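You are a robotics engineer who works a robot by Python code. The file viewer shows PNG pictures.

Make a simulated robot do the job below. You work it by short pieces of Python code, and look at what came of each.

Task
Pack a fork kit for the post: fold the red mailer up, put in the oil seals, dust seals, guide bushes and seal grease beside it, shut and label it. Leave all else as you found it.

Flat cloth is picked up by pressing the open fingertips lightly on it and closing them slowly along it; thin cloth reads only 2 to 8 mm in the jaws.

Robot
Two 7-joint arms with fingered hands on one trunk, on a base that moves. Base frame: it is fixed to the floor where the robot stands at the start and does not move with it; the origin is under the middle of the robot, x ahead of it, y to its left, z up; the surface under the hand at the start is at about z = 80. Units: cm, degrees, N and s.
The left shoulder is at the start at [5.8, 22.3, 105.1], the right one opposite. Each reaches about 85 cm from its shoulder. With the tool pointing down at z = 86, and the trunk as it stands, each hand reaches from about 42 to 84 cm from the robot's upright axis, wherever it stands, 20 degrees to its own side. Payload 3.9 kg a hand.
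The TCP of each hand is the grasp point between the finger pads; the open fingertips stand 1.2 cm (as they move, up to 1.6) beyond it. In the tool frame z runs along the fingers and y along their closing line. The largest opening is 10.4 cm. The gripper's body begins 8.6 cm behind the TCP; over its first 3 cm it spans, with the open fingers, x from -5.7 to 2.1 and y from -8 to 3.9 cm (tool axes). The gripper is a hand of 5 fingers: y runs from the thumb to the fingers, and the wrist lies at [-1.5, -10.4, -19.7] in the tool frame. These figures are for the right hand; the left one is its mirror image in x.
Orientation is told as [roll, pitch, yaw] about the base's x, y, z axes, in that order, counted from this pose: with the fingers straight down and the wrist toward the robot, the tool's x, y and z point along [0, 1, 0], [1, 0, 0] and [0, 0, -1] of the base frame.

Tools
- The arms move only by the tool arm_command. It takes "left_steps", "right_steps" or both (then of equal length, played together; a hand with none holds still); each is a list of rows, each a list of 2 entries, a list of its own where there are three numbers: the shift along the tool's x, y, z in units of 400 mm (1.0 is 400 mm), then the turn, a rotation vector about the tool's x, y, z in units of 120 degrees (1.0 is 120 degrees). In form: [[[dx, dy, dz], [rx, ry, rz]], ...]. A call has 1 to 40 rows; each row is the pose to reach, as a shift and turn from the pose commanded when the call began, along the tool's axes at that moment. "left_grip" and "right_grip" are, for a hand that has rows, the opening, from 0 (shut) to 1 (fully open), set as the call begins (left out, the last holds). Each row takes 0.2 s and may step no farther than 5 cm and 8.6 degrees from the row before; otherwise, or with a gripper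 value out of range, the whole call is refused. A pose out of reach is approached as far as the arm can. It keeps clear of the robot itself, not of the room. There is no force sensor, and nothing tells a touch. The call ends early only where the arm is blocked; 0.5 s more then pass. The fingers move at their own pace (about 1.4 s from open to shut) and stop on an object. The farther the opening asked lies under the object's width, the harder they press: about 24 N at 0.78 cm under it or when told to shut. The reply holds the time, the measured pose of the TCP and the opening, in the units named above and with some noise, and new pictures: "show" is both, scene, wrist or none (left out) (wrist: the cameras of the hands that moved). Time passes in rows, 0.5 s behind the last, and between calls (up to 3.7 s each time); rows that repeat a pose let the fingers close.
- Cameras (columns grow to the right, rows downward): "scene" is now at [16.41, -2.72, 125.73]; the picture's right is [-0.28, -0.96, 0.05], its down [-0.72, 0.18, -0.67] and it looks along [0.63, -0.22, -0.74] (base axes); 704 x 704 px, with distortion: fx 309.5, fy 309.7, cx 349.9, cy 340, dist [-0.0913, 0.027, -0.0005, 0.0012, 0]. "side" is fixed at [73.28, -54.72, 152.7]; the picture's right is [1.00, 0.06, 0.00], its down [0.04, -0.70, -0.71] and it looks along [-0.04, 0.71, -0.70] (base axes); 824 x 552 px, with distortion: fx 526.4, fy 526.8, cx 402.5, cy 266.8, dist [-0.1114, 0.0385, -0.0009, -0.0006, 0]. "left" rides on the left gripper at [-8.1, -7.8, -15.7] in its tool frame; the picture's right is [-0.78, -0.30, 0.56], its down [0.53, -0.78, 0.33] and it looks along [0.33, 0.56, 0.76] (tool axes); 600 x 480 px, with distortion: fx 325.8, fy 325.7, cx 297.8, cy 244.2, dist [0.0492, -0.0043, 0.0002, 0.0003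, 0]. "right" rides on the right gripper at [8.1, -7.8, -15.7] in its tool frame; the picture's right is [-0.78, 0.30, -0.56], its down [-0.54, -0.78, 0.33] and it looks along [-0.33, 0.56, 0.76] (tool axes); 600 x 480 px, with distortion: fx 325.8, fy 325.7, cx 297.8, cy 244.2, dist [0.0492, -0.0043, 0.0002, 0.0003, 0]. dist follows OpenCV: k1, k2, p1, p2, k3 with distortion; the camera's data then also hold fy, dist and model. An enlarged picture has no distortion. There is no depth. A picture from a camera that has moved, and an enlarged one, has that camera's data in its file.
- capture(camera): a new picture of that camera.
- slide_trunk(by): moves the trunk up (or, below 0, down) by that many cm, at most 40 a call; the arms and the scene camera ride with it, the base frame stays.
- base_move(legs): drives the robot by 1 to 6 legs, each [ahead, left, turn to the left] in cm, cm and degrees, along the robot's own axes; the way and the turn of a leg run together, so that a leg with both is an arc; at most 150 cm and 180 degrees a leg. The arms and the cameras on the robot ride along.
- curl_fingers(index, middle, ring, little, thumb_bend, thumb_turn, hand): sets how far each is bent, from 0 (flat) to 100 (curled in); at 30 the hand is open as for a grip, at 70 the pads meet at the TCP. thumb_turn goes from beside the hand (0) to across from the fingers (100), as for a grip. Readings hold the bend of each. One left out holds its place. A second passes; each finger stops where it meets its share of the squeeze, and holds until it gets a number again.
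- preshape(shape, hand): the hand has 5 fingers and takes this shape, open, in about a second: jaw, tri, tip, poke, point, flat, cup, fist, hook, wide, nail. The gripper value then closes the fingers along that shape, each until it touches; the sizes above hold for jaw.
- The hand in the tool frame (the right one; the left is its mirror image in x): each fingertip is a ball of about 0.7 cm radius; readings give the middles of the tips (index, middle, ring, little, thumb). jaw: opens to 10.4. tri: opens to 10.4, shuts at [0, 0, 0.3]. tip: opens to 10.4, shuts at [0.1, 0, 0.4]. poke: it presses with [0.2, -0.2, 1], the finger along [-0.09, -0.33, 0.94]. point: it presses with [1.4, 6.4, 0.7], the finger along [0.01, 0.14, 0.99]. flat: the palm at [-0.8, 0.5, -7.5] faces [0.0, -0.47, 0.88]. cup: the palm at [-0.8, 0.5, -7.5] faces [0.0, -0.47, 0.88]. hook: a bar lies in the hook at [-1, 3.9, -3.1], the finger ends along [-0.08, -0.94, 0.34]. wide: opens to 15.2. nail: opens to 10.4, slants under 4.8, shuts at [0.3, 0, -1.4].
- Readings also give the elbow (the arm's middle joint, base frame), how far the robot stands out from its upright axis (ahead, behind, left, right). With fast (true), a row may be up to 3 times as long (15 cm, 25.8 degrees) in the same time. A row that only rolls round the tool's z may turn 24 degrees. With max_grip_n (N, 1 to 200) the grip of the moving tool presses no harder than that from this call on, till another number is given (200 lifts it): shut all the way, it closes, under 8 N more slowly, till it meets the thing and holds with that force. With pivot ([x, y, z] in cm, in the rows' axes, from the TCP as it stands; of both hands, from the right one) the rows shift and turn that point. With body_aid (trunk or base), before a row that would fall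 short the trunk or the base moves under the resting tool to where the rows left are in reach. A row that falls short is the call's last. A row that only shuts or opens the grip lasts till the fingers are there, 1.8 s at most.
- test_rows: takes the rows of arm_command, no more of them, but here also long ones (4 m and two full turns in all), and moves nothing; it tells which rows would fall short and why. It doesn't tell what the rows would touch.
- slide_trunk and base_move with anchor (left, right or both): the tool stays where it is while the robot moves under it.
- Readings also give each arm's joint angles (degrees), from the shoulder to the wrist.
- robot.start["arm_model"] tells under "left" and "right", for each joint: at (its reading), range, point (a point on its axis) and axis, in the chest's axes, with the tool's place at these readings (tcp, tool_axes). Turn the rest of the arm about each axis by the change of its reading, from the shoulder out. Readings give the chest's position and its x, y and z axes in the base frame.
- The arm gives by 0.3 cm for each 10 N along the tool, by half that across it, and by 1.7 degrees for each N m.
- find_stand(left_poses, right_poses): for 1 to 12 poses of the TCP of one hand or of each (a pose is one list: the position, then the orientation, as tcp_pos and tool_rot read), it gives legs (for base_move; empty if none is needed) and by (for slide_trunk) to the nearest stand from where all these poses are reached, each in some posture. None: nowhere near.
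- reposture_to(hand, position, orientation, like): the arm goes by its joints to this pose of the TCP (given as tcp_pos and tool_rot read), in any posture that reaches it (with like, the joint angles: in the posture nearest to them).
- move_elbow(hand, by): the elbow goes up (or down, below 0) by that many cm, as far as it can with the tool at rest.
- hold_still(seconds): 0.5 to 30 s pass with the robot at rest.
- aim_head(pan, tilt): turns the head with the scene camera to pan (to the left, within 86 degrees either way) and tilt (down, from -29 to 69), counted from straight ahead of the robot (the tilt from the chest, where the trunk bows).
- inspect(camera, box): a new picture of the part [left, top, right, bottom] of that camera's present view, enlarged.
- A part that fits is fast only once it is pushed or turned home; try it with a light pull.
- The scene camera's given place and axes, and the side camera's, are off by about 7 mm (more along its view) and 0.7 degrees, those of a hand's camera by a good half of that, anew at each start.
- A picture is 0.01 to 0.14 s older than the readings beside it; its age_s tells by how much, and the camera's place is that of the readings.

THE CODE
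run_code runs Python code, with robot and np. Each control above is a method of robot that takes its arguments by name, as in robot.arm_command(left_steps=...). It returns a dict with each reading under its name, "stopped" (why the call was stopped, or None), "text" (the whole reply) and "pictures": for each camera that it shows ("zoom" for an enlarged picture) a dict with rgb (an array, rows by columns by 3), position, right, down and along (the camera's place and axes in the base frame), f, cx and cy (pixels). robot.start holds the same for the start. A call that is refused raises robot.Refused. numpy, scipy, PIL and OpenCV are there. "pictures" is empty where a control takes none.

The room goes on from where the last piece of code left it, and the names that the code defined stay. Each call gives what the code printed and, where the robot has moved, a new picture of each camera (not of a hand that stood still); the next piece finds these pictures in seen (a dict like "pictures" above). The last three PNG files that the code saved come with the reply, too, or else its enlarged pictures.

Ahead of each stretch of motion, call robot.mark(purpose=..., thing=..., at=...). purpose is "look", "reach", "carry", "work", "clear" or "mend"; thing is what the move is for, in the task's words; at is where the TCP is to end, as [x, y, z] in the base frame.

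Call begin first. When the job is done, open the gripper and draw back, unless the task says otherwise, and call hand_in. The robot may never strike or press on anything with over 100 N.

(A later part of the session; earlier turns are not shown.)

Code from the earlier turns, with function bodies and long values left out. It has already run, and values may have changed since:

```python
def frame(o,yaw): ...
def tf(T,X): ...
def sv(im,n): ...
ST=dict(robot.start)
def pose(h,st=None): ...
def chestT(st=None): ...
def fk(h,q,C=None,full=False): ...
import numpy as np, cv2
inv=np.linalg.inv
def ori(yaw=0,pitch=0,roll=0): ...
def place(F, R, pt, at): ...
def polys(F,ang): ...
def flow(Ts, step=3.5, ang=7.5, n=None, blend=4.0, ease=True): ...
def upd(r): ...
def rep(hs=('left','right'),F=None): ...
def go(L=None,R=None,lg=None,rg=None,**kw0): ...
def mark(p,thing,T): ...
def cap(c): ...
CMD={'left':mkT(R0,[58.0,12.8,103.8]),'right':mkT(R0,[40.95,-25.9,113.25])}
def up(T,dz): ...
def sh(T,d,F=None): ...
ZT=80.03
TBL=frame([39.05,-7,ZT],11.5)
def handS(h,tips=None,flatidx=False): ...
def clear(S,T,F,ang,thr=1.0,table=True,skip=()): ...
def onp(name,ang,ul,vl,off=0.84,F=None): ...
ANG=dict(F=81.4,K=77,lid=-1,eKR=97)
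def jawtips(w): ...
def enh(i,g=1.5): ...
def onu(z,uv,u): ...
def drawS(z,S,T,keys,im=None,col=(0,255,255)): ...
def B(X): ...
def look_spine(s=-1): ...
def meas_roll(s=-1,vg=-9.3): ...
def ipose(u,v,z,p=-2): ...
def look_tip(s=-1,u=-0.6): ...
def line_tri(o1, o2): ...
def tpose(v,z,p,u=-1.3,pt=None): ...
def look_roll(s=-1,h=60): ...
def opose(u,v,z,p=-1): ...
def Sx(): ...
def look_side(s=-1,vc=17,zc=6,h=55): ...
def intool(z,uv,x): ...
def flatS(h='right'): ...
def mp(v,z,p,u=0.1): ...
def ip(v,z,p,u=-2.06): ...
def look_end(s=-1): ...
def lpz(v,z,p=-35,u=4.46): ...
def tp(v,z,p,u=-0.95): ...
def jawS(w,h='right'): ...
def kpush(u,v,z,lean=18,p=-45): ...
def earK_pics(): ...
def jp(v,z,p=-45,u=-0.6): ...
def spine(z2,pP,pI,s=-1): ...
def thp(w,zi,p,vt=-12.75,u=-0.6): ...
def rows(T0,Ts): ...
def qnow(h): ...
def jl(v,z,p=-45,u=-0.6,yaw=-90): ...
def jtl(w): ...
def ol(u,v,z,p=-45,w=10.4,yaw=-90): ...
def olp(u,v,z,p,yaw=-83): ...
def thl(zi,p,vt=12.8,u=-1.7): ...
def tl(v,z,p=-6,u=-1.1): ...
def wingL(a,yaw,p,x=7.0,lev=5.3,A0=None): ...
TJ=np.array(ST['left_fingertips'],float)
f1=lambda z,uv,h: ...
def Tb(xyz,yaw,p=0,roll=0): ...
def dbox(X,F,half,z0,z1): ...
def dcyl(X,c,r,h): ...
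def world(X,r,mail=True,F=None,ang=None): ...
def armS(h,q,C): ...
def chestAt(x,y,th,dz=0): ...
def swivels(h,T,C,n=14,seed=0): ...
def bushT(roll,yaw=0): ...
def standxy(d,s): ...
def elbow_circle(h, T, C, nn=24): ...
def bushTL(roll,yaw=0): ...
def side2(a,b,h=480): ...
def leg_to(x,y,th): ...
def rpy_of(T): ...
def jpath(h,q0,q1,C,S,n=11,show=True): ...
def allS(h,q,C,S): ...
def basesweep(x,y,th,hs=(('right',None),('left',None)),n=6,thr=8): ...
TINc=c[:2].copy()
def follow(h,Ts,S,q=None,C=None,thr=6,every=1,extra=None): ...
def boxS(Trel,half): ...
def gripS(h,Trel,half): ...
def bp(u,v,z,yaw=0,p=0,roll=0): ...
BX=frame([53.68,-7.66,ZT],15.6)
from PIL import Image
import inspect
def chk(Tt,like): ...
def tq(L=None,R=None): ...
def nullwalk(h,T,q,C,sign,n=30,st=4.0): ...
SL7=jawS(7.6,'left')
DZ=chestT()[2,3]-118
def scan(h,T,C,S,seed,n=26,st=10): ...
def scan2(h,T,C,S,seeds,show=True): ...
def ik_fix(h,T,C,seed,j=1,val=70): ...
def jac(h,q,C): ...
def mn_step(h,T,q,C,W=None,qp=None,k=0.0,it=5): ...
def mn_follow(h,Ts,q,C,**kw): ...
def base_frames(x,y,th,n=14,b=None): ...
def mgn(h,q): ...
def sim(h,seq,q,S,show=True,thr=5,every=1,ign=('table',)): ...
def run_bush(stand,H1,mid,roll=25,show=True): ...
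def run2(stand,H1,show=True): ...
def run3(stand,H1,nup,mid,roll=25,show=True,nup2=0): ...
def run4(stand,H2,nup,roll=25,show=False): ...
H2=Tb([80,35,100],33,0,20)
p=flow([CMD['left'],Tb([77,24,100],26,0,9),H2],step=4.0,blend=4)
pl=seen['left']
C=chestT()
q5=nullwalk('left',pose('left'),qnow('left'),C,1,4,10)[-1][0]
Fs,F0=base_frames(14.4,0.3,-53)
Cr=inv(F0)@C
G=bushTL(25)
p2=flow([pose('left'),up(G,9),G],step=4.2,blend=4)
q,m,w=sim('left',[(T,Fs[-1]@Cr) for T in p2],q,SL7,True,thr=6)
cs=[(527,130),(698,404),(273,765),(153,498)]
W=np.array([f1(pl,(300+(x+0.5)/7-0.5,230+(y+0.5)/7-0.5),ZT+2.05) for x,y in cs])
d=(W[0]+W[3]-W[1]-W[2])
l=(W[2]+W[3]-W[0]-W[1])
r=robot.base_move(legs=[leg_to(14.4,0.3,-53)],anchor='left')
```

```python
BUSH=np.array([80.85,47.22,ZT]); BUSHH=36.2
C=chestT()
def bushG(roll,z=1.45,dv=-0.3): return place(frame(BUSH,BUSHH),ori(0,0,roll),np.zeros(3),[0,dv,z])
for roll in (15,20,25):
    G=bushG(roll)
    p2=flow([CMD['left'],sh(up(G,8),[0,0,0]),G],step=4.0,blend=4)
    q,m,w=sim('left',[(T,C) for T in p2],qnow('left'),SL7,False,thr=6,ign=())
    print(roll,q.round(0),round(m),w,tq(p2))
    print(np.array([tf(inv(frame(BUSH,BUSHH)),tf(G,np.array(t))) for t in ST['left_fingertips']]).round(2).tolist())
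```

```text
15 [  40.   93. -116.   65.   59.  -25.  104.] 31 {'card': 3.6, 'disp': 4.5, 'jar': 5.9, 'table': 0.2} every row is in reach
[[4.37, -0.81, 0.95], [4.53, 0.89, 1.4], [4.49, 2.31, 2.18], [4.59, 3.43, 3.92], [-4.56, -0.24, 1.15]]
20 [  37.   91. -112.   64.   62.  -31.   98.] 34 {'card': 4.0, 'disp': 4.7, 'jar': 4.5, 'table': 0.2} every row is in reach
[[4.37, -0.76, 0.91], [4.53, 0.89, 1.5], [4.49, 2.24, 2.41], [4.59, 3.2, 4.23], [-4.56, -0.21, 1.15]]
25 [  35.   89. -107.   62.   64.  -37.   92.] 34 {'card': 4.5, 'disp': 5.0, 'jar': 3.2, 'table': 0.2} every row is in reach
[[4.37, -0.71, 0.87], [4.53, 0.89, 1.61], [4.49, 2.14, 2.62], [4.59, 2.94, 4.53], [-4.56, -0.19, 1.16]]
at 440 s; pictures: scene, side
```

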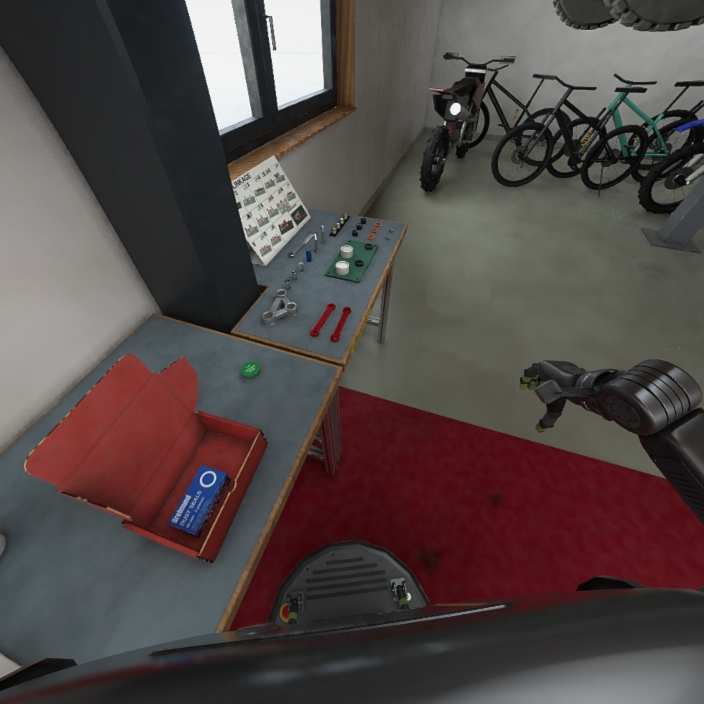

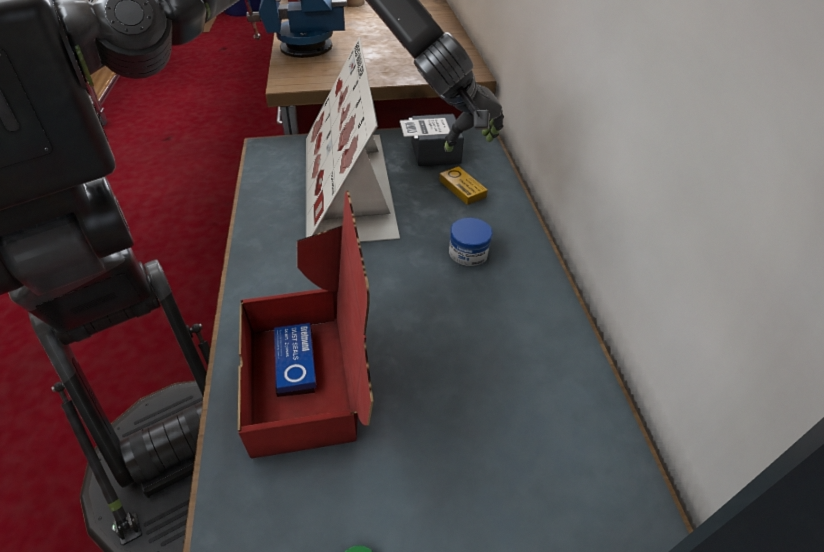

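```python
GB=bushG(15,z=1.45,dv=-0.2)
p2=flow([CMD['left'],up(GB,8),GB],step=3.8,blend=4)
mark('reach','guide bushes',GB)
r=go(p2,None); rep(('left',),F=frame(BUSH,BUSHH)); print(ST['left_elbow'])
```

```text
left tcp [80.91 46.83 81.62] box [-0.18 -0.35  1.59] rpy [15.2 -0.2 -0.2] dev [-0.18 -0.15  0.14] 0.3 deg open 7.58 jaw
   q [37.5, 92.1, -114.7, 64.9, 57.8, -25.0, 105.6] tips(box) [[4.19, -0.87, 1.1], [4.35, 0.83, 1.56], [4.31, 2.24, 2.35], [4.41, 3.35, 4.09], [-4.74, -0.27, 1.27]]
[58.8, 32.78, 126.4]
at 442 s; pictures: scene, left, side
```

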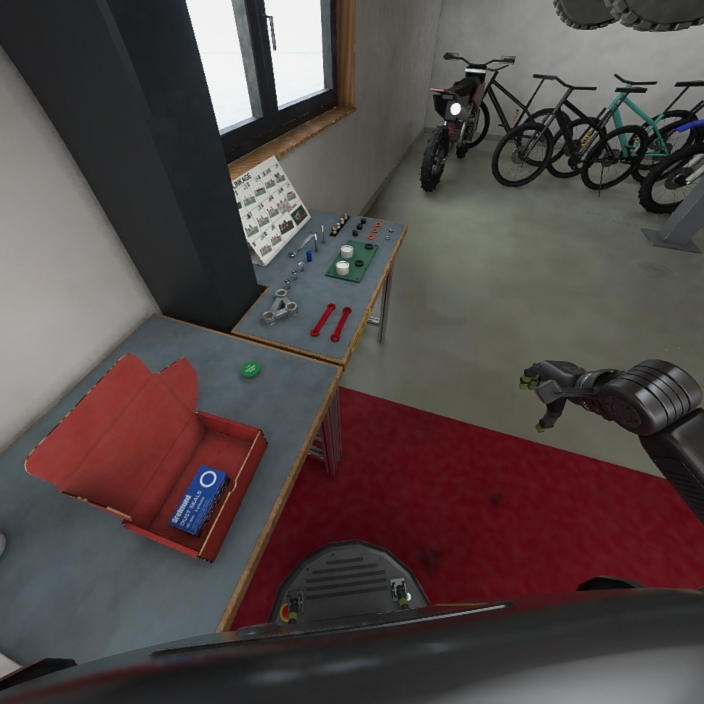

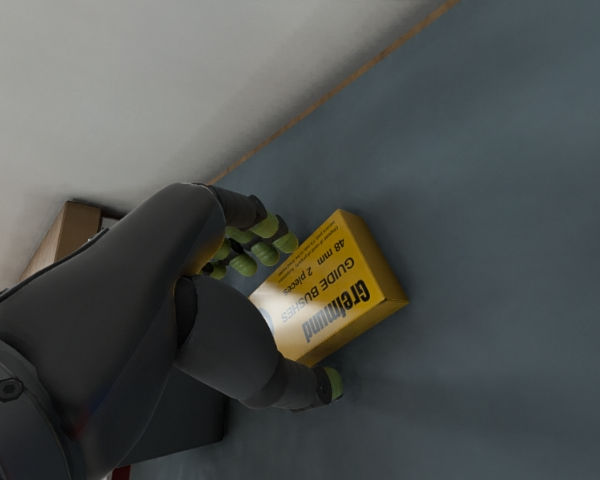

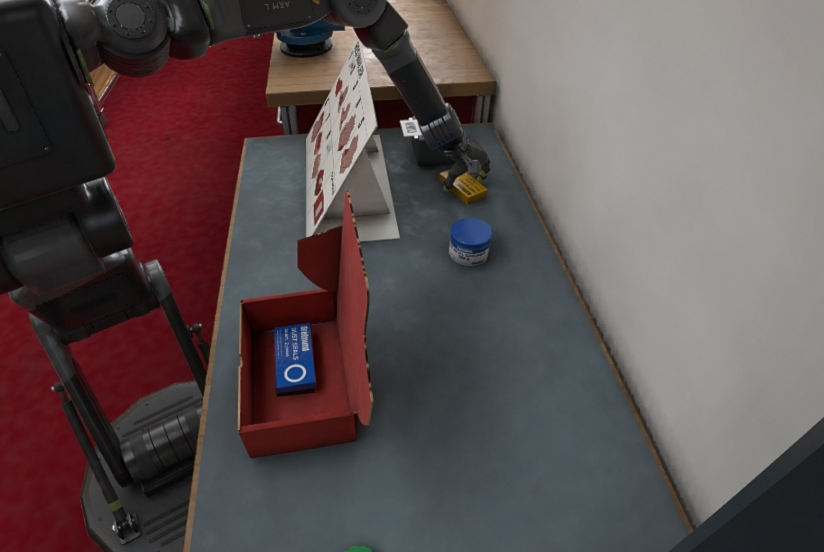

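```python
c0=sh(CMD['left'],[0,0,0]); g=place(frame(BUSH,BUSHH),ori(0,0,15),np.zeros(3),[0.12,-0.2,1.3])
mark('reach','guide bushes',g)
r=go([g,g,g,g],None,lg=0.46); rep(('left',),F=frame(BUSH,BUSHH))
TG=pose('left'); IB=inv(TG)@frame(BUSH,BUSHH)
sv(cap('left')['rgb'],'a')
```

```text
left tcp [81.11 46.88 81.47] box [ 0.01 -0.43  1.44] rpy [15.  -0.1 -0.2] dev [-0.11 -0.23  0.14] 0.2 deg open 4.78 jaw
   q [37.3, 91.6, -114.8, 64.1, 58.5, -24.6, 105.2] tips(box) [[3.26, -0.95, 0.93], [3.21, 0.77, 1.3], [3.15, 2.17, 2.18], [2.86, 3.31, 3.7], [-3.29, -0.45, 1.19]]
at 444 s; pictures: scene, left, side, a.png
```

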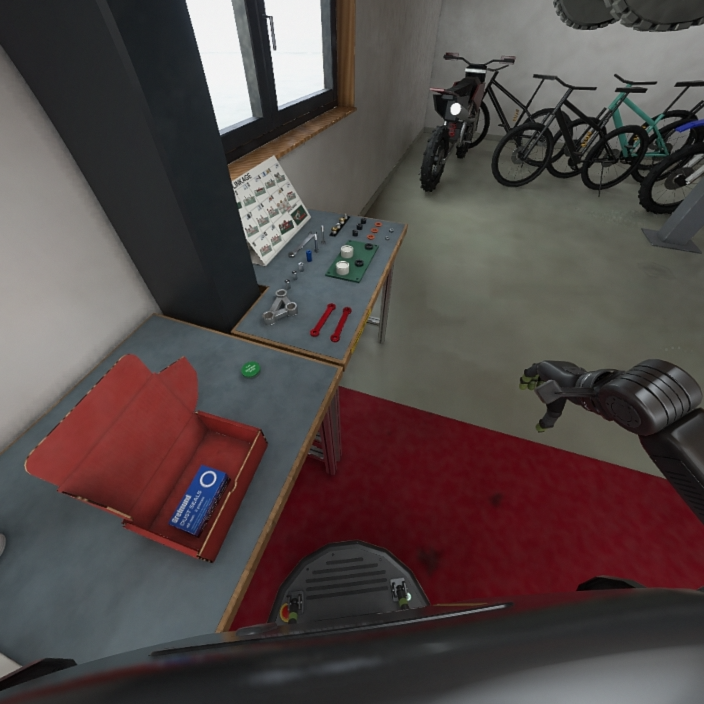

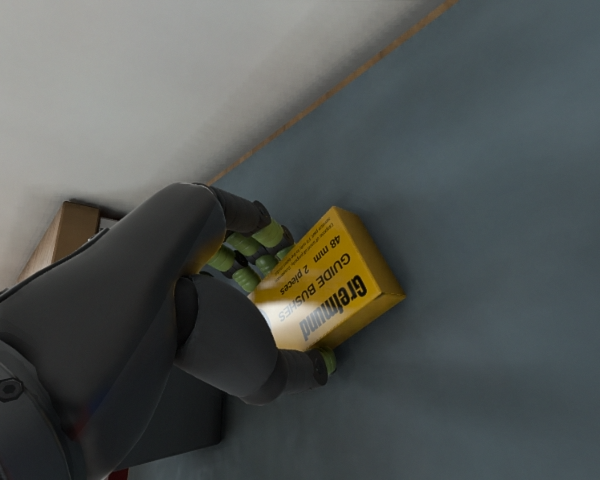

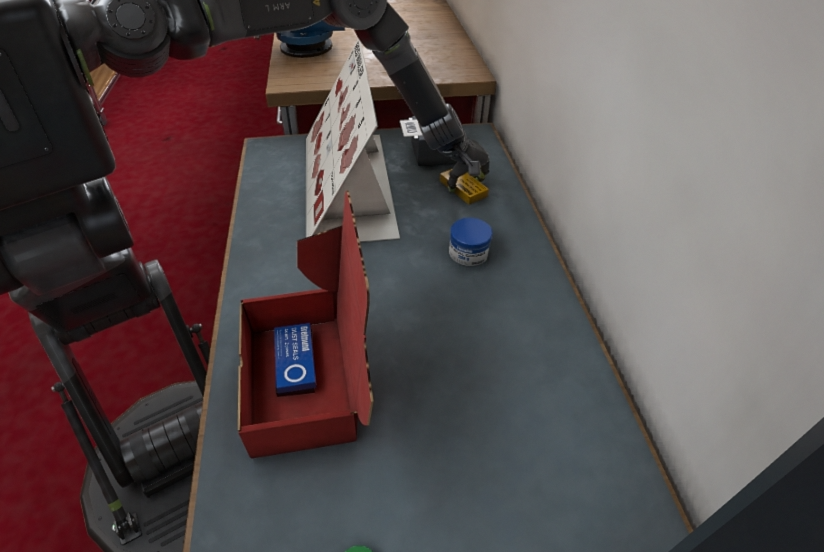

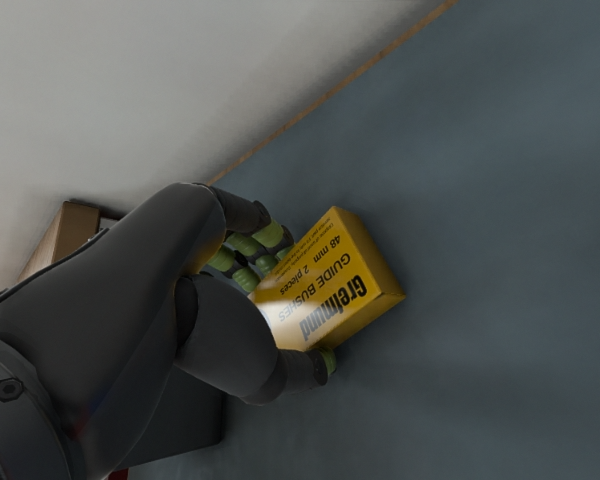

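```python
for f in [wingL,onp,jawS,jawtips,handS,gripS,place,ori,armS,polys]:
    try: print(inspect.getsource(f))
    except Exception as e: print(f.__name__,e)
PLS=polys(BX,ANG)
for n in ['PL','PR','SL','IL','wL','wR','tuck','lid','F','K']:
    print(n,np.round(tf(inv(BX),PLS[n]),2).tolist())
```

```text
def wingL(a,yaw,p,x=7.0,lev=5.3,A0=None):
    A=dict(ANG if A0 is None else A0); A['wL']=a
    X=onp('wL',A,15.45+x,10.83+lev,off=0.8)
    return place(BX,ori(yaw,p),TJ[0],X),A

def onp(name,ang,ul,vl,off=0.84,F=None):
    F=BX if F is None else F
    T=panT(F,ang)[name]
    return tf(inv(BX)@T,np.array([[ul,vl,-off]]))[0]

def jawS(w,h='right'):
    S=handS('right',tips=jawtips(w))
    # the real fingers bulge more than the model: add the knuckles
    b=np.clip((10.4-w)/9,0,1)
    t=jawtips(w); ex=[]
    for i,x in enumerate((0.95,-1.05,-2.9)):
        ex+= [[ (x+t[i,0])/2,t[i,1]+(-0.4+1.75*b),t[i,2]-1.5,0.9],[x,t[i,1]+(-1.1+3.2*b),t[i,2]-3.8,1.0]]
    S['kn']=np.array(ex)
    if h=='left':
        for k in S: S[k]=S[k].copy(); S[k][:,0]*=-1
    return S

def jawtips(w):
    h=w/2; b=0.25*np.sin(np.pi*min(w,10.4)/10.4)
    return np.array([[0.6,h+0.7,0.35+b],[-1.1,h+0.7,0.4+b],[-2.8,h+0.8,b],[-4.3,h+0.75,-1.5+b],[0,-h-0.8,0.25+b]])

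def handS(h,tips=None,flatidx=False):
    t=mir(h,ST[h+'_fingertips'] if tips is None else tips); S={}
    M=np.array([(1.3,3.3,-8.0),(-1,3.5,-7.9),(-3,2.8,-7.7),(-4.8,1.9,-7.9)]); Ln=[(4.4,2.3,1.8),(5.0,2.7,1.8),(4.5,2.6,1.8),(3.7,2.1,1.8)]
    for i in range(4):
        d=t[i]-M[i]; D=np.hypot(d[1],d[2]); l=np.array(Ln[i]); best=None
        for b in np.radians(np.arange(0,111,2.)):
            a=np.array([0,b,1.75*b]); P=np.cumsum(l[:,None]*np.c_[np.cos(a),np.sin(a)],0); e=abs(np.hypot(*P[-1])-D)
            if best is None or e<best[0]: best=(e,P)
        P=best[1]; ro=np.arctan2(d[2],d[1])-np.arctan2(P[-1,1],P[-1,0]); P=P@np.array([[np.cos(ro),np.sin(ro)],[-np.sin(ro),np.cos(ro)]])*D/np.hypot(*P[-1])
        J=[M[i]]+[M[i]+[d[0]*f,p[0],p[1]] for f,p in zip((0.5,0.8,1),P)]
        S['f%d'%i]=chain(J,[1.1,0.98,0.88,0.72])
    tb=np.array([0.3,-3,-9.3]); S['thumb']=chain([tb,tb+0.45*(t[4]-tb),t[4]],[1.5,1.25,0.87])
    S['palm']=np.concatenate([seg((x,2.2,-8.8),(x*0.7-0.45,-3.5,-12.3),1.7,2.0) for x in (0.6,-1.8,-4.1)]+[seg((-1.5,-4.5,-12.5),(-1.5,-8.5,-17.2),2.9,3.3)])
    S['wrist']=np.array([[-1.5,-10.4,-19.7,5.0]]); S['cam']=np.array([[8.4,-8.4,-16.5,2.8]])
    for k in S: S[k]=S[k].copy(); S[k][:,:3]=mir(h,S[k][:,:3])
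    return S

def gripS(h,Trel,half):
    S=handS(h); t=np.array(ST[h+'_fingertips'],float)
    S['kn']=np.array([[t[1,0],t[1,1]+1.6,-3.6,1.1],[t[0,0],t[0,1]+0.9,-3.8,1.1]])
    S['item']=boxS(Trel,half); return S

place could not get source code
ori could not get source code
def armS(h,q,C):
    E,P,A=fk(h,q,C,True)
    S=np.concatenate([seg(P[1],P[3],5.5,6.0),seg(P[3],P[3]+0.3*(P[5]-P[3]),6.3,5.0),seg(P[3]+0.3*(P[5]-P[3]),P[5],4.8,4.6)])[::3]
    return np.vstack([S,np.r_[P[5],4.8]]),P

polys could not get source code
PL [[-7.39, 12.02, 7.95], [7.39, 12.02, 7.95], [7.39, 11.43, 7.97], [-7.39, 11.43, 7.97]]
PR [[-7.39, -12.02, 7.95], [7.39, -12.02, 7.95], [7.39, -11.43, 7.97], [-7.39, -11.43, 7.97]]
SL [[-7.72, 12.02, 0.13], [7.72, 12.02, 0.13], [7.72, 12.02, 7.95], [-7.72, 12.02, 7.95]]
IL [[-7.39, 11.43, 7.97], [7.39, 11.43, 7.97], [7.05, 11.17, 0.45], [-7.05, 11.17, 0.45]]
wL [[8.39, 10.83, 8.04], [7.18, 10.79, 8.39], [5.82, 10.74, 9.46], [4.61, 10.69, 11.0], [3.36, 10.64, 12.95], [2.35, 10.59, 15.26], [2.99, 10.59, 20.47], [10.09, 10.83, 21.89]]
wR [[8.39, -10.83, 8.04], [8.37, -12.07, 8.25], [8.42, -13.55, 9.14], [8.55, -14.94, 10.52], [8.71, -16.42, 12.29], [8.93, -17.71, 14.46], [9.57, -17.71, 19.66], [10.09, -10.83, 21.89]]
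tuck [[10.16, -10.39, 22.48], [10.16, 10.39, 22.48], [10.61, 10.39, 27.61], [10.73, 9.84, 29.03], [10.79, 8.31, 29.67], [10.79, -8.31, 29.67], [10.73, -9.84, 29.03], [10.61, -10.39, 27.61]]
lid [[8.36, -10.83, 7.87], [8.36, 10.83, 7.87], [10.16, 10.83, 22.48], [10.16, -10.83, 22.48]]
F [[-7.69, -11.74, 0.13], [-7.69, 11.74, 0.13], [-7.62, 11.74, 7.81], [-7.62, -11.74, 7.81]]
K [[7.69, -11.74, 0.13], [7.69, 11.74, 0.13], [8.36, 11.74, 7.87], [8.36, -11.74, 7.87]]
at 444 s; pictures: none, as the robot has not moved
```

```python
print(TJ)
def angs(**kw):
    A=dict(ANG); A.update(kw); return A
TIPR=jawtips(7.4)[0]
def wingR(a,yaw,p,x=7.0,lev=5.3,A0=None,tip=None):
    A=dict(ANG if A0 is None else A0); A['wR']=a
    X=onp('wR',A,15.45+x,-(10.83+lev),off=0.8)
    return place(BX,ori(yaw,p),TIPR if tip is None else tip,X),A
print(tf(inv(BX),wingR(0,84,-40)[0][:3,3]).round(1),onp('wR',angs(wR=0),22.45,-16.13,0.8).round(1),onp('wR',angs(wR=90),22.45,-16.13,0.8).round(1))
for ul in (15.45,30.17,30.3,37.4): print(ul,onp('lid',ANG,ul,0,0).round(2),onp('tuck',angs(tuck=90),ul,0,0).round(2))
print(onp('lid',ANG,28,0,0.82),onp('tuck',angs(tuck=90),34,0,0.82))
```

```text
[[-0.59  5.69  0.32]
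 [ 1.08  5.92  0.39]
 [ 2.83  5.93  0.09]
 [ 4.26  5.72 -1.88]
 [-0.05 -5.94  0.2 ]]
[ 10.3 -19.9  12.3] [ 10.1 -16.1  14.7] [  4.  -11.8  15.5]
15.45 [8.49 0.   7.85] [24.79 -0.   20.81]
30.17 [10.29  0.   22.46] [10.18 -0.   22.61]
30.3 [10.3   0.   22.59] [10.05 -0.   22.62]
37.4 [11.17  0.   29.63] [ 3.01 -0.   23.49]
[10.84  0.   20.2 ] [ 6.48 -0.   23.89]
at 444 s; pictures: none, as the robot has not moved
```

```python
UC=30.25
def pinchT(th,p,v=-3.0,s=6.0,lid=-2):
    A=angs(tuck=th,lid=lid,wR=92)
    X=onp('tuck',A,UC+s,v,0)
    return place(BX,ori(0,p),np.array([0,0,0.35]),X),A
def cornerT(lid,th,v=-2.0,s=4.0,p=None,a=3.2,yaw=0):
    A=angs(tuck=th,lid=lid,wR=92)
    Xt=onp('tuck',A,UC+s,v,0.85); Xf=onp('lid',A,UC-a,v,0.82)
    d=Xf-Xt; w=np.linalg.norm(d)-1.5; pp=-np.degrees(np.arctan2(d[2],d[0]))
    if p is None: p=pp
    return place(BX,ori(yaw,p),jawtips(w)[4],Xt),A,w,pp
for lid,th in [(15,55),(30,65),(45,80),(55,95),(68,103),(80,98),(88,93)]:
    T,A,w,pp=cornerT(lid,th); print(lid,th,round(w,1),round(pp),tf(inv(BX),T[:3,3]).round(1),'tip',onp('tuck',A,UC+7.15,0,0).round(1))
TING=Tb([TINc[0],TINc[1],ZT+1.15],15)
TINP=bp(0.5,-6.5,1.45,30)
def rightseq():
    seq={}
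    seq['tin']=flow([up(TING,14),TING,up(TING,12),bp(-6,-14,14,25),bp(-1,-6.5,11,30),TINP],step=4.5)
    w0=wingR(0,84,-40)[0]
    seq['towing']=flow([TINP,bp(-1,-6.5,11,30),bp(-4,-16,14,50,-15),sh(w0,[0,-6,0],BX),w0],step=4.5)
    seq['wing']=[wingR(a,np.interp(a,[0,125],[84,65]),-40)[0] for a in np.arange(10,126,12.)]
    p0=pinchT(0,-20)[0]
    seq['topinch']=flow([seq['wing'][-1],bp(-3,-18,20,55,-30),bp(-1,-12,32,20,-25),up(p0,4),p0],step=4.5)
    seq['pinch']=[pinchT(a,np.interp(a,[0,25,50,88],[-20,-45,-58,-62]))[0] for a in np.arange(5,89,7.)]
    c0=cornerT(15,55,p=-5)[0]
    seq['tocorner']=flow([seq['pinch'][-1],bp(-3,-3,26,0,-45),up(c0,3),c0],step=4.5)
    seq['corner']=[cornerT(l,np.interp(l,[15,30,45,55,68,88],[55,65,80,95,103,93]),p=np.interp(l,[15,68,88],[-5,-23,-35]))[0] for l in np.arange(20,89,8.)]
    return seq
SEQ=rightseq()
def simq(h,Ts,q,Cc):
    mm=99;em=0;near=99
    for T in Ts:
        q,e=mn_step(h,T,q,Cc,it=4); mm=min(mm,mgn(h,q)); em=max(em,e)
        P=fk(h,q,Cc,True)[1]; near=min(near,np.linalg.norm((P[5]-Cc[:3,3])[:2]))
    return q,round(mm),round(float(em),1),round(float(near))
for stand in [(7,-12,10),(4,-13.6,10),(10,-14,15),(2,-10,0),(6,-18,20)]:
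    Cc=chestAt(*stand,DZ); q=qnow('right'); E=fk('right',q,Cc)
    q=mn_follow('right',flow([E,SEQ['tin'][0]],step=4.5),q,Cc)
    print(stand)
    for k,Ts in SEQ.items():
        q,mm,em,near=simq('right',Ts,q,Cc); print('   ',k,q.round(0),'mg',mm,'err',em,'wrist-chest',near)
```

```text
15 55 5.8 49 [ 5.3 -2.  22.5] tip [-0.7  0.  25.5]
30 65 5.6 29 [ 1.5 -2.  20.9] tip [-5.1 -0.  21.3]
45 80 5.3 5 [-1.6 -2.  18.2] tip [-7.4 -0.  15.6]
55 95 4.8 -14 [-3.  -2.  15.8] tip [-7.2  0.  11.5]
68 103 4.5 -31 [-4.3 -2.  12.9] tip [-6.6 -0.   7.6]
80 98 4.7 -40 [-5.2 -2.  10.2] tip [-6.9  0.   4.5]
88 93 4.9 -45 [-5.6 -2.   8.3] tip [-6.9 -0.   2.5]
(7, -12, 10)
    tin [ 25.  25. -39.  92.  33. -58.   1.] mg 27 err 0.0 wrist-chest 44
    towing [ 169.  -22.  146.    3.  163.  114. -171.] mg 1 err 104.9 wrist-chest 18
    wing [ -65.  146.    5.   81. -102.  -68.  171.] mg 1 err 81.4 wrist-chest 43
    topinch [-65. 146.  57. 106.  37. -56. 104.] mg 1 err 10.6 wrist-chest 43
    pinch [ -65.  146.   36.  125.  -23. -114.  137.] mg 1 err 23.5 wrist-chest 39
    tocorner [-65. 146.  62. 106.  55. -58.  91.] mg 1 err 21.3 wrist-chest 32
    corner [ -65.  146.   31.  136.  -11. -114.  147.] mg 1 err 31.1 wrist-chest 34
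(4, -13.6, 10)
    tin [ 30.  21. -40.  84.  35. -57.  -2.] mg 34 err 0.0 wrist-chest 46
    towing [  55.  -18.  -95.    3.  163. -114. -134.] mg 1 err 45.8 wrist-chest 45
    wing [ -65.  -22. -146.    3. -163. -114.  171.] mg 1 err 110.0 wrist-chest 32
    topinch [ -65.  -22. -146.    3. -163. -114.  171.] mg 1 err 110.4 wrist-chest 50
    pinch [ -65.  -22. -146.    3. -163. -114.  171.] mg 1 err 109.9 wrist-chest 50
    tocorner [ -65.  -22. -146.    3. -163. -114.  171.] mg 1 err 106.1 wrist-chest 50
    corner [ -65.  -22. -146.    3. -163. -114.  171.] mg 1 err 104.6 wrist-chest 50
(10, -14, 15)
    tin [ 19.  28. -38. 101.  27. -60.   9.] mg 18 err 0.0 wrist-chest 40
    towing [  61.   24.  -30.    9.  113.  -99. -115.] mg 7 err 2.0 wrist-chest 42
    wing [ 17.  39. -18.  86. 116. -56. -81.] mg 21 err 0.0 wrist-chest 57
    topinch [ 51.  22. -46. 112.   9. -90.  50.] mg 5 err 0.0 wrist-chest 38
    pinch [ 25.  31. -63. 120. -60. -67.  82.] mg 20 err 0.0 wrist-chest 29
    tocorner [  46.   14.  -39.  112.   13. -105.   42.] mg 6 err 0.0 wrist-chest 25
    corner [ 10.  29. -62. 120. -45. -70.  75.] mg 10 err 0.0 wrist-chest 23
(2, -10, 0)
    tin [ 38.  13. -43.  71.  41. -55. -14.] mg 36 err 0.0 wrist-chest 49
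    towing [ -65.  -22. -146.    3. -163. -114.  171.] mg 1 err 122.7 wrist-chest 16
    wing [ -65.  -22. -146.    3. -163. -114.  171.] mg 1 err 120.4 wrist-chest 50
    topinch [ -65.  -22. -146.    3. -163. -114.  171.] mg 1 err 111.2 wrist-chest 50
    pinch [ -65.  -22. -146.    3. -163. -114.  171.] mg 1 err 110.7 wrist-chest 50
    tocorner [ -65.  -22. -146.    3. -163. -114.  171.] mg 1 err 106.9 wrist-chest 50
    corner [ -65.  -22. -146.    3. -163. -114.  171.] mg 1 err 105.6 wrist-chest 50
(6, -18, 20)
    tin [ 23.  26. -36.  94.  27. -59.  10.] mg 23 err 0.0 wrist-chest 43
    towing [ 39.  36. -20.  56. 118. -88. -90.] mg 11 err 8.1 wrist-chest 45
    wing [ 20.  36. -16.  81. 112. -56. -80.] mg 6 err 0.2 wrist-chest 59
    topinch [ 52.  19. -43. 103.   7. -88.  47.] mg 11 err 0.0 wrist-chest 41
    pinch [ 26.  28. -58. 113. -59. -66.  82.] mg 28 err 0.0 wrist-chest 33
    tocorner [  48.   12.  -35.  103.   10. -101.   40.] mg 11 err 0.0 wrist-chest 29
    corner [ 12.  25. -57. 114. -42. -70.  73.] mg 13 err 0.0 wrist-chest 27
at 444 s; pictures: none, as the robot has not moved
```

```python
SR10=jawS(10.4,'right'); TIPR=jawtips(10.4)[0]
for yaw in (45,55,65,75):
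    for p in (-25,-40,-55):
        out=[]
        for a in (0,30,60,90,123):
            T,A=wingR(a,yaw if a<60 else max(yaw,60),p,x=7.5,lev=5.7)
            cl=clear(SR10,T,BX,A,thr=0.25)
            out.append({k:v for k,v in cl.items() if not (k=='f0:wR' and v>-0.15)})
        print(yaw,p,out)
```

```text
45 -25 [{'f0:wR': -0.9, 'f1:wR': 0.0, 'kn:wR': -1.0}, {'f0:wR': -0.6, 'kn:wR': -0.6}, {'kn:wR': 0.2}, {}, {'f1:wR': -0.1, 'f2:wR': 0.0}]
45 -40 [{'f0:wR': -0.9, 'f1:wR': 0.2, 'kn:wR': -0.8}, {'f0:wR': -0.5, 'kn:wR': -0.7}, {}, {}, {'f1:wR': -0.0, 'f2:wR': 0.1}]
45 -55 [{'f0:wR': -0.8, 'kn:wR': -0.7}, {'f0:wR': -0.5, 'kn:wR': -0.6}, {}, {}, {'f1:wR': -0.0, 'f2:wR': 0.2}]
55 -25 [{'f0:wR': -0.9, 'f1:wR': 0.2, 'kn:wR': -0.9}, {'f0:wR': -0.4, 'kn:wR': -0.5}, {'kn:wR': 0.2}, {}, {'f1:wR': -0.1, 'f2:wR': 0.0}]
55 -40 [{'f0:wR': -0.9, 'kn:wR': -1.0}, {'f0:wR': -0.3, 'kn:wR': -0.4}, {}, {}, {'f1:wR': -0.0, 'f2:wR': 0.1}]
55 -55 [{'f0:wR': -0.9, 'kn:wR': -0.9}, {'f0:wR': -0.3, 'kn:wR': -0.4}, {}, {}, {'f1:wR': -0.0, 'f2:wR': 0.2}]
65 -25 [{'f0:wR': -0.9, 'kn:wR': -0.8}, {'f0:wR': -0.2, 'kn:wR': -0.3}, {}, {}, {'f1:wR': -0.2, 'f2:wR': -0.3}]
65 -40 [{'f0:wR': -0.8, 'kn:wR': -0.9}, {'kn:wR': -0.2}, {}, {}, {'f1:wR': -0.2, 'f2:wR': -0.2}]
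65 -55 [{'f0:wR': -0.7, 'kn:wR': -0.9}, {'kn:wR': -0.1}, {}, {}, {'f1:wR': -0.2, 'f2:wR': -0.1}]
75 -25 [{'f0:wR': -0.7, 'kn:wR': -0.6}, {'kn:wR': -0.1}, {}, {}, {'f1:wR': -0.5, 'f2:wR': -0.8, 'f3:lid': 0.2, 'f3:wR': -0.6, 'kn:wR': -0.0}]
75 -40 [{'f0:wR': -0.6, 'kn:wR': -0.7}, {'kn:wR': -0.0}, {}, {}, {'f1:wR': -0.5, 'f2:wR': -0.8, 'f3:lid': 0.2, 'f3:wR': -0.2}]
75 -55 [{'f0:wR': -0.5, 'kn:wR': -0.6}, {'kn:wR': 0.1}, {}, {}, {'f1:wR': -0.5, 'f2:wR': -0.7, 'f3:wR': 0.1}]
at 444 s; pictures: none, as the robot has not moved
```

```python
SLb=gripS('left',IB@frame([0,0,0],0)@np.array([[1,0,0,0],[0,1,0,0],[0,0,1,0],[0,0,0,1.]]),(2.8,5.5,2.05))
it=SLb['item']; print(tf(inv(frame(BUSH,BUSHH))@TG,it[:,:3]).min(0),tf(inv(frame(BUSH,BUSHH))@TG,it[:,:3]).max(0),it[:,3].max())
```

```text
[-2.3 -5.   0.5] [2.3  5.   1.55] 0.5
at 444 s; pictures: none, as the robot has not moved
```

```python
STK=BX@frame([-0.2,3.1,3.25],-1.5)
PB=STK@inv(IB); print(tf(inv(BX),PB[:3,3]).round(2),np.round(rpy_of(PB),1))
def bpb(u,v,z,yaw=-1.5,roll=15): return bp(u,v,z,yaw,0,roll)
def leftback(stand,Hg,show=False):
    C=chestT(); q=qnow('left')
    p1=flow([CMD['left'],up(GB,9),Tb([80,35,99],33,0,15),Tb([76,23,99],24,0,12),Hg],step=4.2,blend=4)
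    q,m1,w1=sim('left',[(T,C) for T in p1],q,SLb,show,every=2)
    Fs,F0=base_frames(*stand,n=20); Cr=inv(F0)@C
    mx=0;qq=q.copy()
    for F in Fs:
        q2_,e=mn_step('left',Hg,qq,F@Cr); mx=max(mx,np.abs(q2_-qq).max()); qq=q2_
    if show: print('--')
    q,m2,w2=sim('left',[(Hg,F@Cr) for F in Fs],q,SLb,show,every=3); qb=q.copy()
    p2=flow([Hg,bpb(-6.3,20,15),bpb(-6.3,8,13.5),bpb(-4.5,4.0,12.4),bpb(-0.4,2.8,10.8),PB],step=4.2,blend=2.5)
    if show: print('--')
    q,m3,w3=sim('left',[(T,Fs[-1]@Cr) for T in p2],q,SLb,show,every=1)
    print(stand,'dq/deg',round(mx*20/abs(stand[2]-ST['robot x, y, heading'][2]),1),'mg',round(m1),round(m2),round(m3),w1,w2,w3,qb.round(0),q.round(0))
    return q,Fs[-1]@Cr
for Hg in [Tb([70,18,99],20,0,8),Tb([67,18,98],20,0,5)]:
    for stand in [(10,-17,20),(11,-15,18)]:
        leftback(stand,Hg)
```

```text
[-0.2   2.67  4.69] [15.  -0.1 13.9]
(10, -17, 20) dq/deg 1.6 mg 11 15 9 {'card': 4.3, 'disp': 4.0, 'mailer': 3.4} {'mailer': 3.4} {'mailer': 1.2} [ 73.  11. -69.  49.  38. -66.  37.] [ 53.   6. -87.  86.  14. -89.  71.]
(11, -15, 18) dq/deg 1.5 mg 11 14 6 {'card': 4.3, 'disp': 4.0, 'mailer': 3.4} {'mailer': 3.4} {'mailer': 1.2} [ 72.  16. -70.  59.  37. -70.  43.] [ 52.   6. -88.  88.  13. -92.  74.]
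(10, -17, 20) dq/deg 1.4 mg 6 9 10 {'card': 4.3, 'disp': 4.0, 'mailer': 2.0} {'mailer': 2.0} {'mailer': 1.5} [ 71.  19. -71.  62.  40. -67.  43.] [ 54.   6. -89.  86.  15. -89.  72.]
(11, -15, 18) dq/deg 1.4 mg 6 8 6 {'card': 4.3, 'disp': 4.0, 'mailer': 2.0} {'mailer': 2.0} {'mailer': 1.5} [ 70.  23. -72.  70.  38. -71.  48.] [ 53.   6. -90.  88.  15. -92.  75.]
at 444 s; pictures: none, as the robot has not moved
```

```python
Hg=Tb([71,18.5,100],20,0,4)
c0=CMD['left']
p1=[c0]+flow([c0,up(c0,9),Tb([80,35,99],33,0,15),Tb([76.5,23.5,99.5],24,0,10),Hg],step=3.8,blend=4)
q,m,w=sim('left',[(T,chestT()) for T in p1],qnow('left'),SLb,False); print(q.round(0),m,w); print(tq(p1))
mark('carry','guide bushes',PB)
r=go(p1,None,lg=0.41); rep(('left',)); print(ST['left_elbow'])
```

```text
[ 47. 116. -78. 132.  45. -69. 109.] 12.05842957871323 {'card': 3.6, 'disp': 4.0}
every row is in reach
left tcp [ 70.79  18.33 100.04] box [23.47 20.43 20.01] rpy [ 4.  -0.1  4.4] dev [-0.25 -0.11  0.04] 0.1 deg open 4.78 jaw
   q [46.6, 116.6, -78.6, 132.3, 44.4, -68.5, 110.2] tips(box) [[26.53, 20.13, 19.63], [26.58, 21.74, 19.68], [26.38, 23.36, 20.23], [25.88, 24.68, 21.5], [19.96, 20.21, 19.64]]
[51.41, 38.45, 136.04]
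at 447 s; pictures: scene, left, side
```

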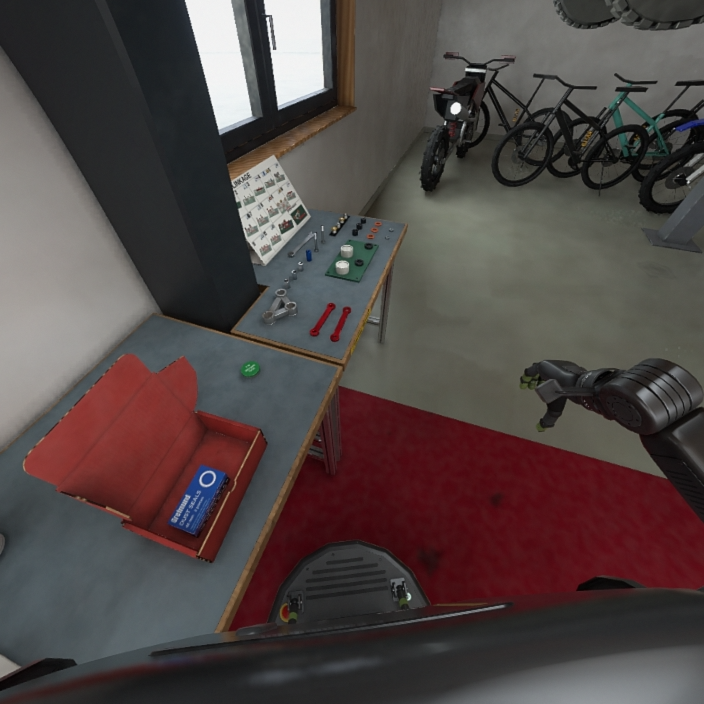

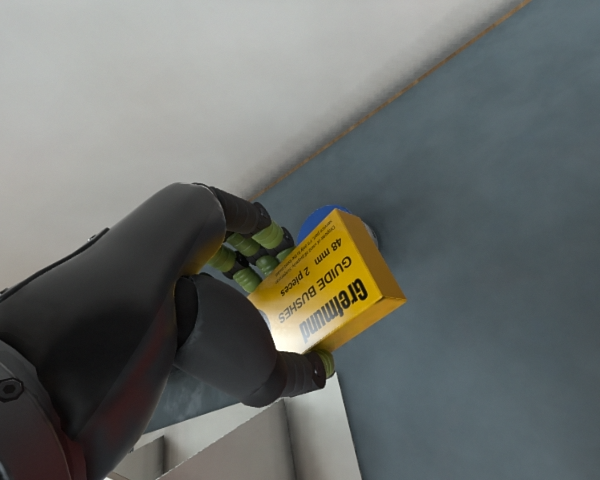

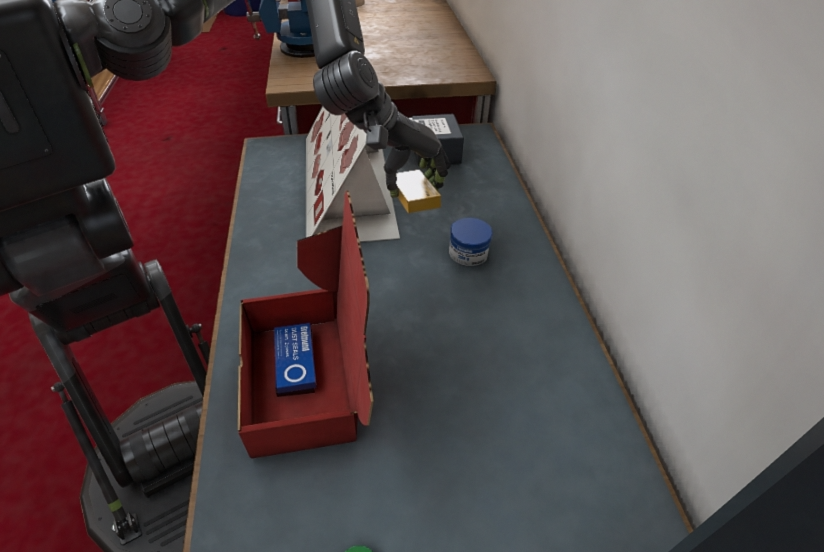

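```python
def rightseq():
    seq={}
    seq['tin']=flow([up(TING,14),TING,up(TING,12),bp(-6,-14,14,25),bp(-1,-6.5,11,30),TINP],step=4.5)
    w0=wingR(-15,58,-40,7.5,5.7)[0]
    seq['towing']=flow([TINP,bp(-1,-6.5,11,30),bp(-4,-16,14,40,-15),sh(w0,[-3,-6,0],BX),w0],step=4.5)
    seq['wing']=[wingR(a,58,-40,7.5,5.7)[0] for a in np.arange(-5,126,12.)]
    p0=pinchT(0,-20)[0]
    seq['topinch']=flow([seq['wing'][-1],bp(-3,-18,20,45,-30),bp(-1,-12,32,20,-25),up(p0,4),p0],step=4.5)
    seq['pinch']=[pinchT(a,np.interp(a,[0,25,50,88],[-20,-45,-58,-62]))[0] for a in np.arange(5,89,7.)]
    c0=cornerT(15,55,p=-5)[0]
    seq['tocorner']=flow([seq['pinch'][-1],bp(-3,-3,26,0,-45),up(c0,3),c0],step=4.5)
    seq['corner']=[cornerT(l,np.interp(l,[15,30,45,55,68,88],[55,65,80,95,103,93]),p=np.interp(l,[15,68,88],[-5,-20,-20]),s=3.2,a=4.3)[0] for l in np.arange(20,89,8.)]
    return seq
SEQ=rightseq()
SL10=jawS(7.6,'left'); TIPLm=jawtips(7.6)[1]*[-1,1,1]
def holdL(z=0,yaw=-90,p=-32,u=-1.0,v=12.05): return place(BX,ori(yaw,p),TIPLm,[u,v,8.06+0.7+z])
for stand in [(10,-17,20),(9,-16,15),(8,-18,20),(11,-19,25),(9,-15,20)]:
    Cc=chestAt(*stand,DZ); q=qnow('right'); E=fk('right',q,Cc)
    q=mn_follow('right',flow([E,SEQ['tin'][0]],step=4.5),q,Cc)
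    print(stand,E[:3,3].round(0))
    s=''
    for k,Ts in SEQ.items():
        q,mm,em,near=simq('right',Ts,q,Cc); s+=f' {k}:{mm}/{em}/{near}'
    print('  ',s,q.round(0))
    ql=mn_follow('left',[PB],np.array([53,6,-87,86,14,-89,71.]),Cc)
    pL=flow([PB,bpb(-0.4,2.8,10.8),bpb(-5,5,14),bp(-6,15,15,-35,-15),holdL(4),holdL()],step=4.5,blend=2.5)
    q,m,w=sim('left',[(T,Cc) for T in pL],ql,SL10,False,thr=6); print('   left',q.round(0),round(m),w)
```

```text
(10, -17, 20) [ 53. -41.  97.]
    tin:15/0.0/39 towing:19/0.0/41 wing:37/0.0/52 topinch:1/28.9/28 pinch:1/30.9/24 tocorner:1/8.1/25 corner:1/0.1/26 [  -7.    3.  -32.  122.  146.   65. -144.]
   left [  87.   29. -145.   71.   33.   56.   36.] 1 {'mailer': 0.5, 'reach': -1.4}
(9, -16, 15) [ 50. -44.  97.]
    tin:20/0.0/41 towing:25/0.0/42 wing:42/0.0/54 topinch:8/0.0/38 pinch:24/0.0/30 tocorner:10/0.0/26 corner:14/0.0/27 [ 20.  25. -61. 119. -23. -79.  66.]
   left [  87.   34. -145.   75.   34.   53.   34.] 1 {'mailer': 0.5, 'reach': -0.5}
(8, -18, 20) [ 51. -42.  97.]
    tin:19/0.0/41 towing:23/0.0/43 wing:39/0.0/53 topinch:7/0.0/39 pinch:25/0.0/31 tocorner:9/0.0/27 corner:12/0.0/28 [ 18.  24. -56. 118. -25. -80.  65.]
   left [  85.   27. -145.   64.   32.   60.   39.] 1 {'mailer': 0.5, 'reach': -1.9}
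(11, -19, 25) [ 56. -39.  97.]
    tin:11/0.0/38 towing:15/0.7/39 wing:37/0.0/50 topinch:1/21.4/33 pinch:2/0.0/28 tocorner:4/0.0/24 corner:6/0.0/26 [  -9.    1.  -31.  122.  141.   66. -141.]
   left [  86.   24. -145.   65.   30.   61.   39.] 1 {'mailer': 0.5, 'reach': -1.8}
(9, -15, 20) [ 52. -39.  97.]
    tin:16/0.0/41 towing:21/0.0/42 wing:37/0.0/54 topinch:1/18.7/34 pinch:1/3.5/30 tocorner:1/0.8/26 corner:1/0.0/27 [ -10.   -0.  -24.  123.  149.   60. -152.]
   left [  87.   26. -146.   71.   35.   55.   36.] 1 {'mailer': 0.5, 'reach': -0.8}
at 447 s; pictures: none, as the robot has not moved
```

```python
stand=(9,-16,15); C=chestT()
Fs,F0=base_frames(*stand,n=20); Cr=inv(F0)@C
q,m,w=sim('left',[(pose('left'),F@Cr) for F in Fs],qnow('left'),SLb,True,every=2,thr=7)
print(leg_to(*stand),[tf(inv(TBL),F[:3,3]).round(0)[0] for F in Fs[::3]])
basesweep(*stand,hs=(('right',None),),n=5,thr=12)
if m>8 and min(list(w.values())+[9])>2.5:
    mark('carry','guide bushes',PB)
    r=robot.base_move(legs=[leg_to(*stand)],anchor='left'); upd(r); print(r['stopped'],r['text'][-30:])
    CMD['left']=pose('left'); CMD['right']=pose('right'); rep()
    print(ST['robot x, y, heading'],ST['left_elbow'],ST['chest position'])
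```

```text
[ 71.  18. 100.] [ 47. 112. -74. 130.  46. -71. 106.] 0.0 elb [ 50.  39. 134.] {'mailer': 5.4}
[ 71.  18. 100.] [ 47. 102. -68. 123.  47. -75.  98.] 0.0 elb [ 48.  40. 131.] {'mailer': 5.4}
[ 71.  18. 100.] [ 49.  91. -63. 116.  46. -79.  90.] 0.0 elb [ 46.  40. 127.] {'mailer': 5.4}
[ 71.  18. 100.] [ 52.  80. -61. 109.  44. -81.  81.] 0.0 elb [ 43.  39. 123.] {'mailer': 5.4}
[ 71.  18. 100.] [ 56.  69. -60. 102.  42. -82.  73.] 0.0 elb [ 41.  37. 120.] {'mailer': 5.4}
[ 71.  18. 100.] [ 60.  60. -61.  94.  40. -81.  66.] 0.0 elb [ 39.  35. 119.] {'mailer': 5.4}
[ 71.  18. 100.] [ 63.  50. -62.  86.  39. -79.  60.] 0.0 elb [ 37.  33. 118.] {'mailer': 5.4}
[ 71.  18. 100.] [ 66.  41. -64.  78.  38. -77.  54.] 0.0 elb [ 35.  30. 117.] {'mailer': 5.4}
[ 71.  18. 100.] [ 69.  32. -65.  68.  39. -73.  49.] 0.0 elb [ 33.  27. 118.] {'mailer': 5.4}
[ 71.  18. 100.] [ 72.  23. -66.  58.  40. -69.  42.] 0.0 elb [ 32.  23. 118.] {'mailer': 5.4}
[ 71.  18. 100.] [ 73.  18. -67.  53.  41. -67.  39.] 0.0 elb [ 31.  21. 118.] {'mailer': 5.4}
[-0.0, -18.5, 68.1] [np.float64(-23.0), np.float64(-25.0), np.float64(-27.0), np.float64(-29.0), np.float64(-30.0), np.float64(-31.0), np.float64(-31.0)]
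0.0 right [15.  0.] tcp [  4. -48.  98.] elbow [-27. -25. 107.] {}
0.2 right [11. -3.] tcp [ 15. -53.  98.] elbow [-21. -39. 107.] {}
0.5 right [ 9. -7.] tcp [ 28. -54.  98.] elbow [-11. -51. 107.] {}
0.8 right [  9. -11.] tcp [ 40. -51.  98.] elbow [  2. -60. 107.] {}
1.0 right [  9. -16.] tcp [ 50. -44.  98.] elbow [ 17. -64. 107.] {}
None ]
head pan, tilt: [-6.1, 47.9]
left tcp [ 71.56  16.55 100.06] box [23.73 18.51 20.03] rpy [ 4.2 -0.1  3.2] dev [0. 0. 0.] 0.0 deg open 4.78 jaw
   q [73.3, 17.6, -68.1, 52.4, 41.0, -65.9, 40.0] tips(box) [[26.79, 18.15, 19.65], [26.87, 19.75, 19.7], [26.71, 21.38, 20.26], [26.23, 22.71, 21.54], [20.22, 18.36, 19.66]]
right tcp [ 49.17 -45.31  97.96] box [-14.47 -35.05  17.93] rpy [  0.1  -0.1 -11.9] dev [0. 0. 0.] 0.0 deg open 7.49 jaw
   q [-20.8, 50.2, 20.0, 135.4, 38.3, -80.0, 32.6] tips(box) [[-10.18, -35.35, 17.5], [-10.41, -37.07, 17.53], [-10.71, -38.74, 17.86], [-11.02, -40.09, 19.21], [-18.82, -34.12, 17.62]]
[8.5, -16.17, 13.3] [32.04, 20.64, 118.72] [5.74, -17.03, 127.71]
at 457 s; pictures: scene, right, left, side
```

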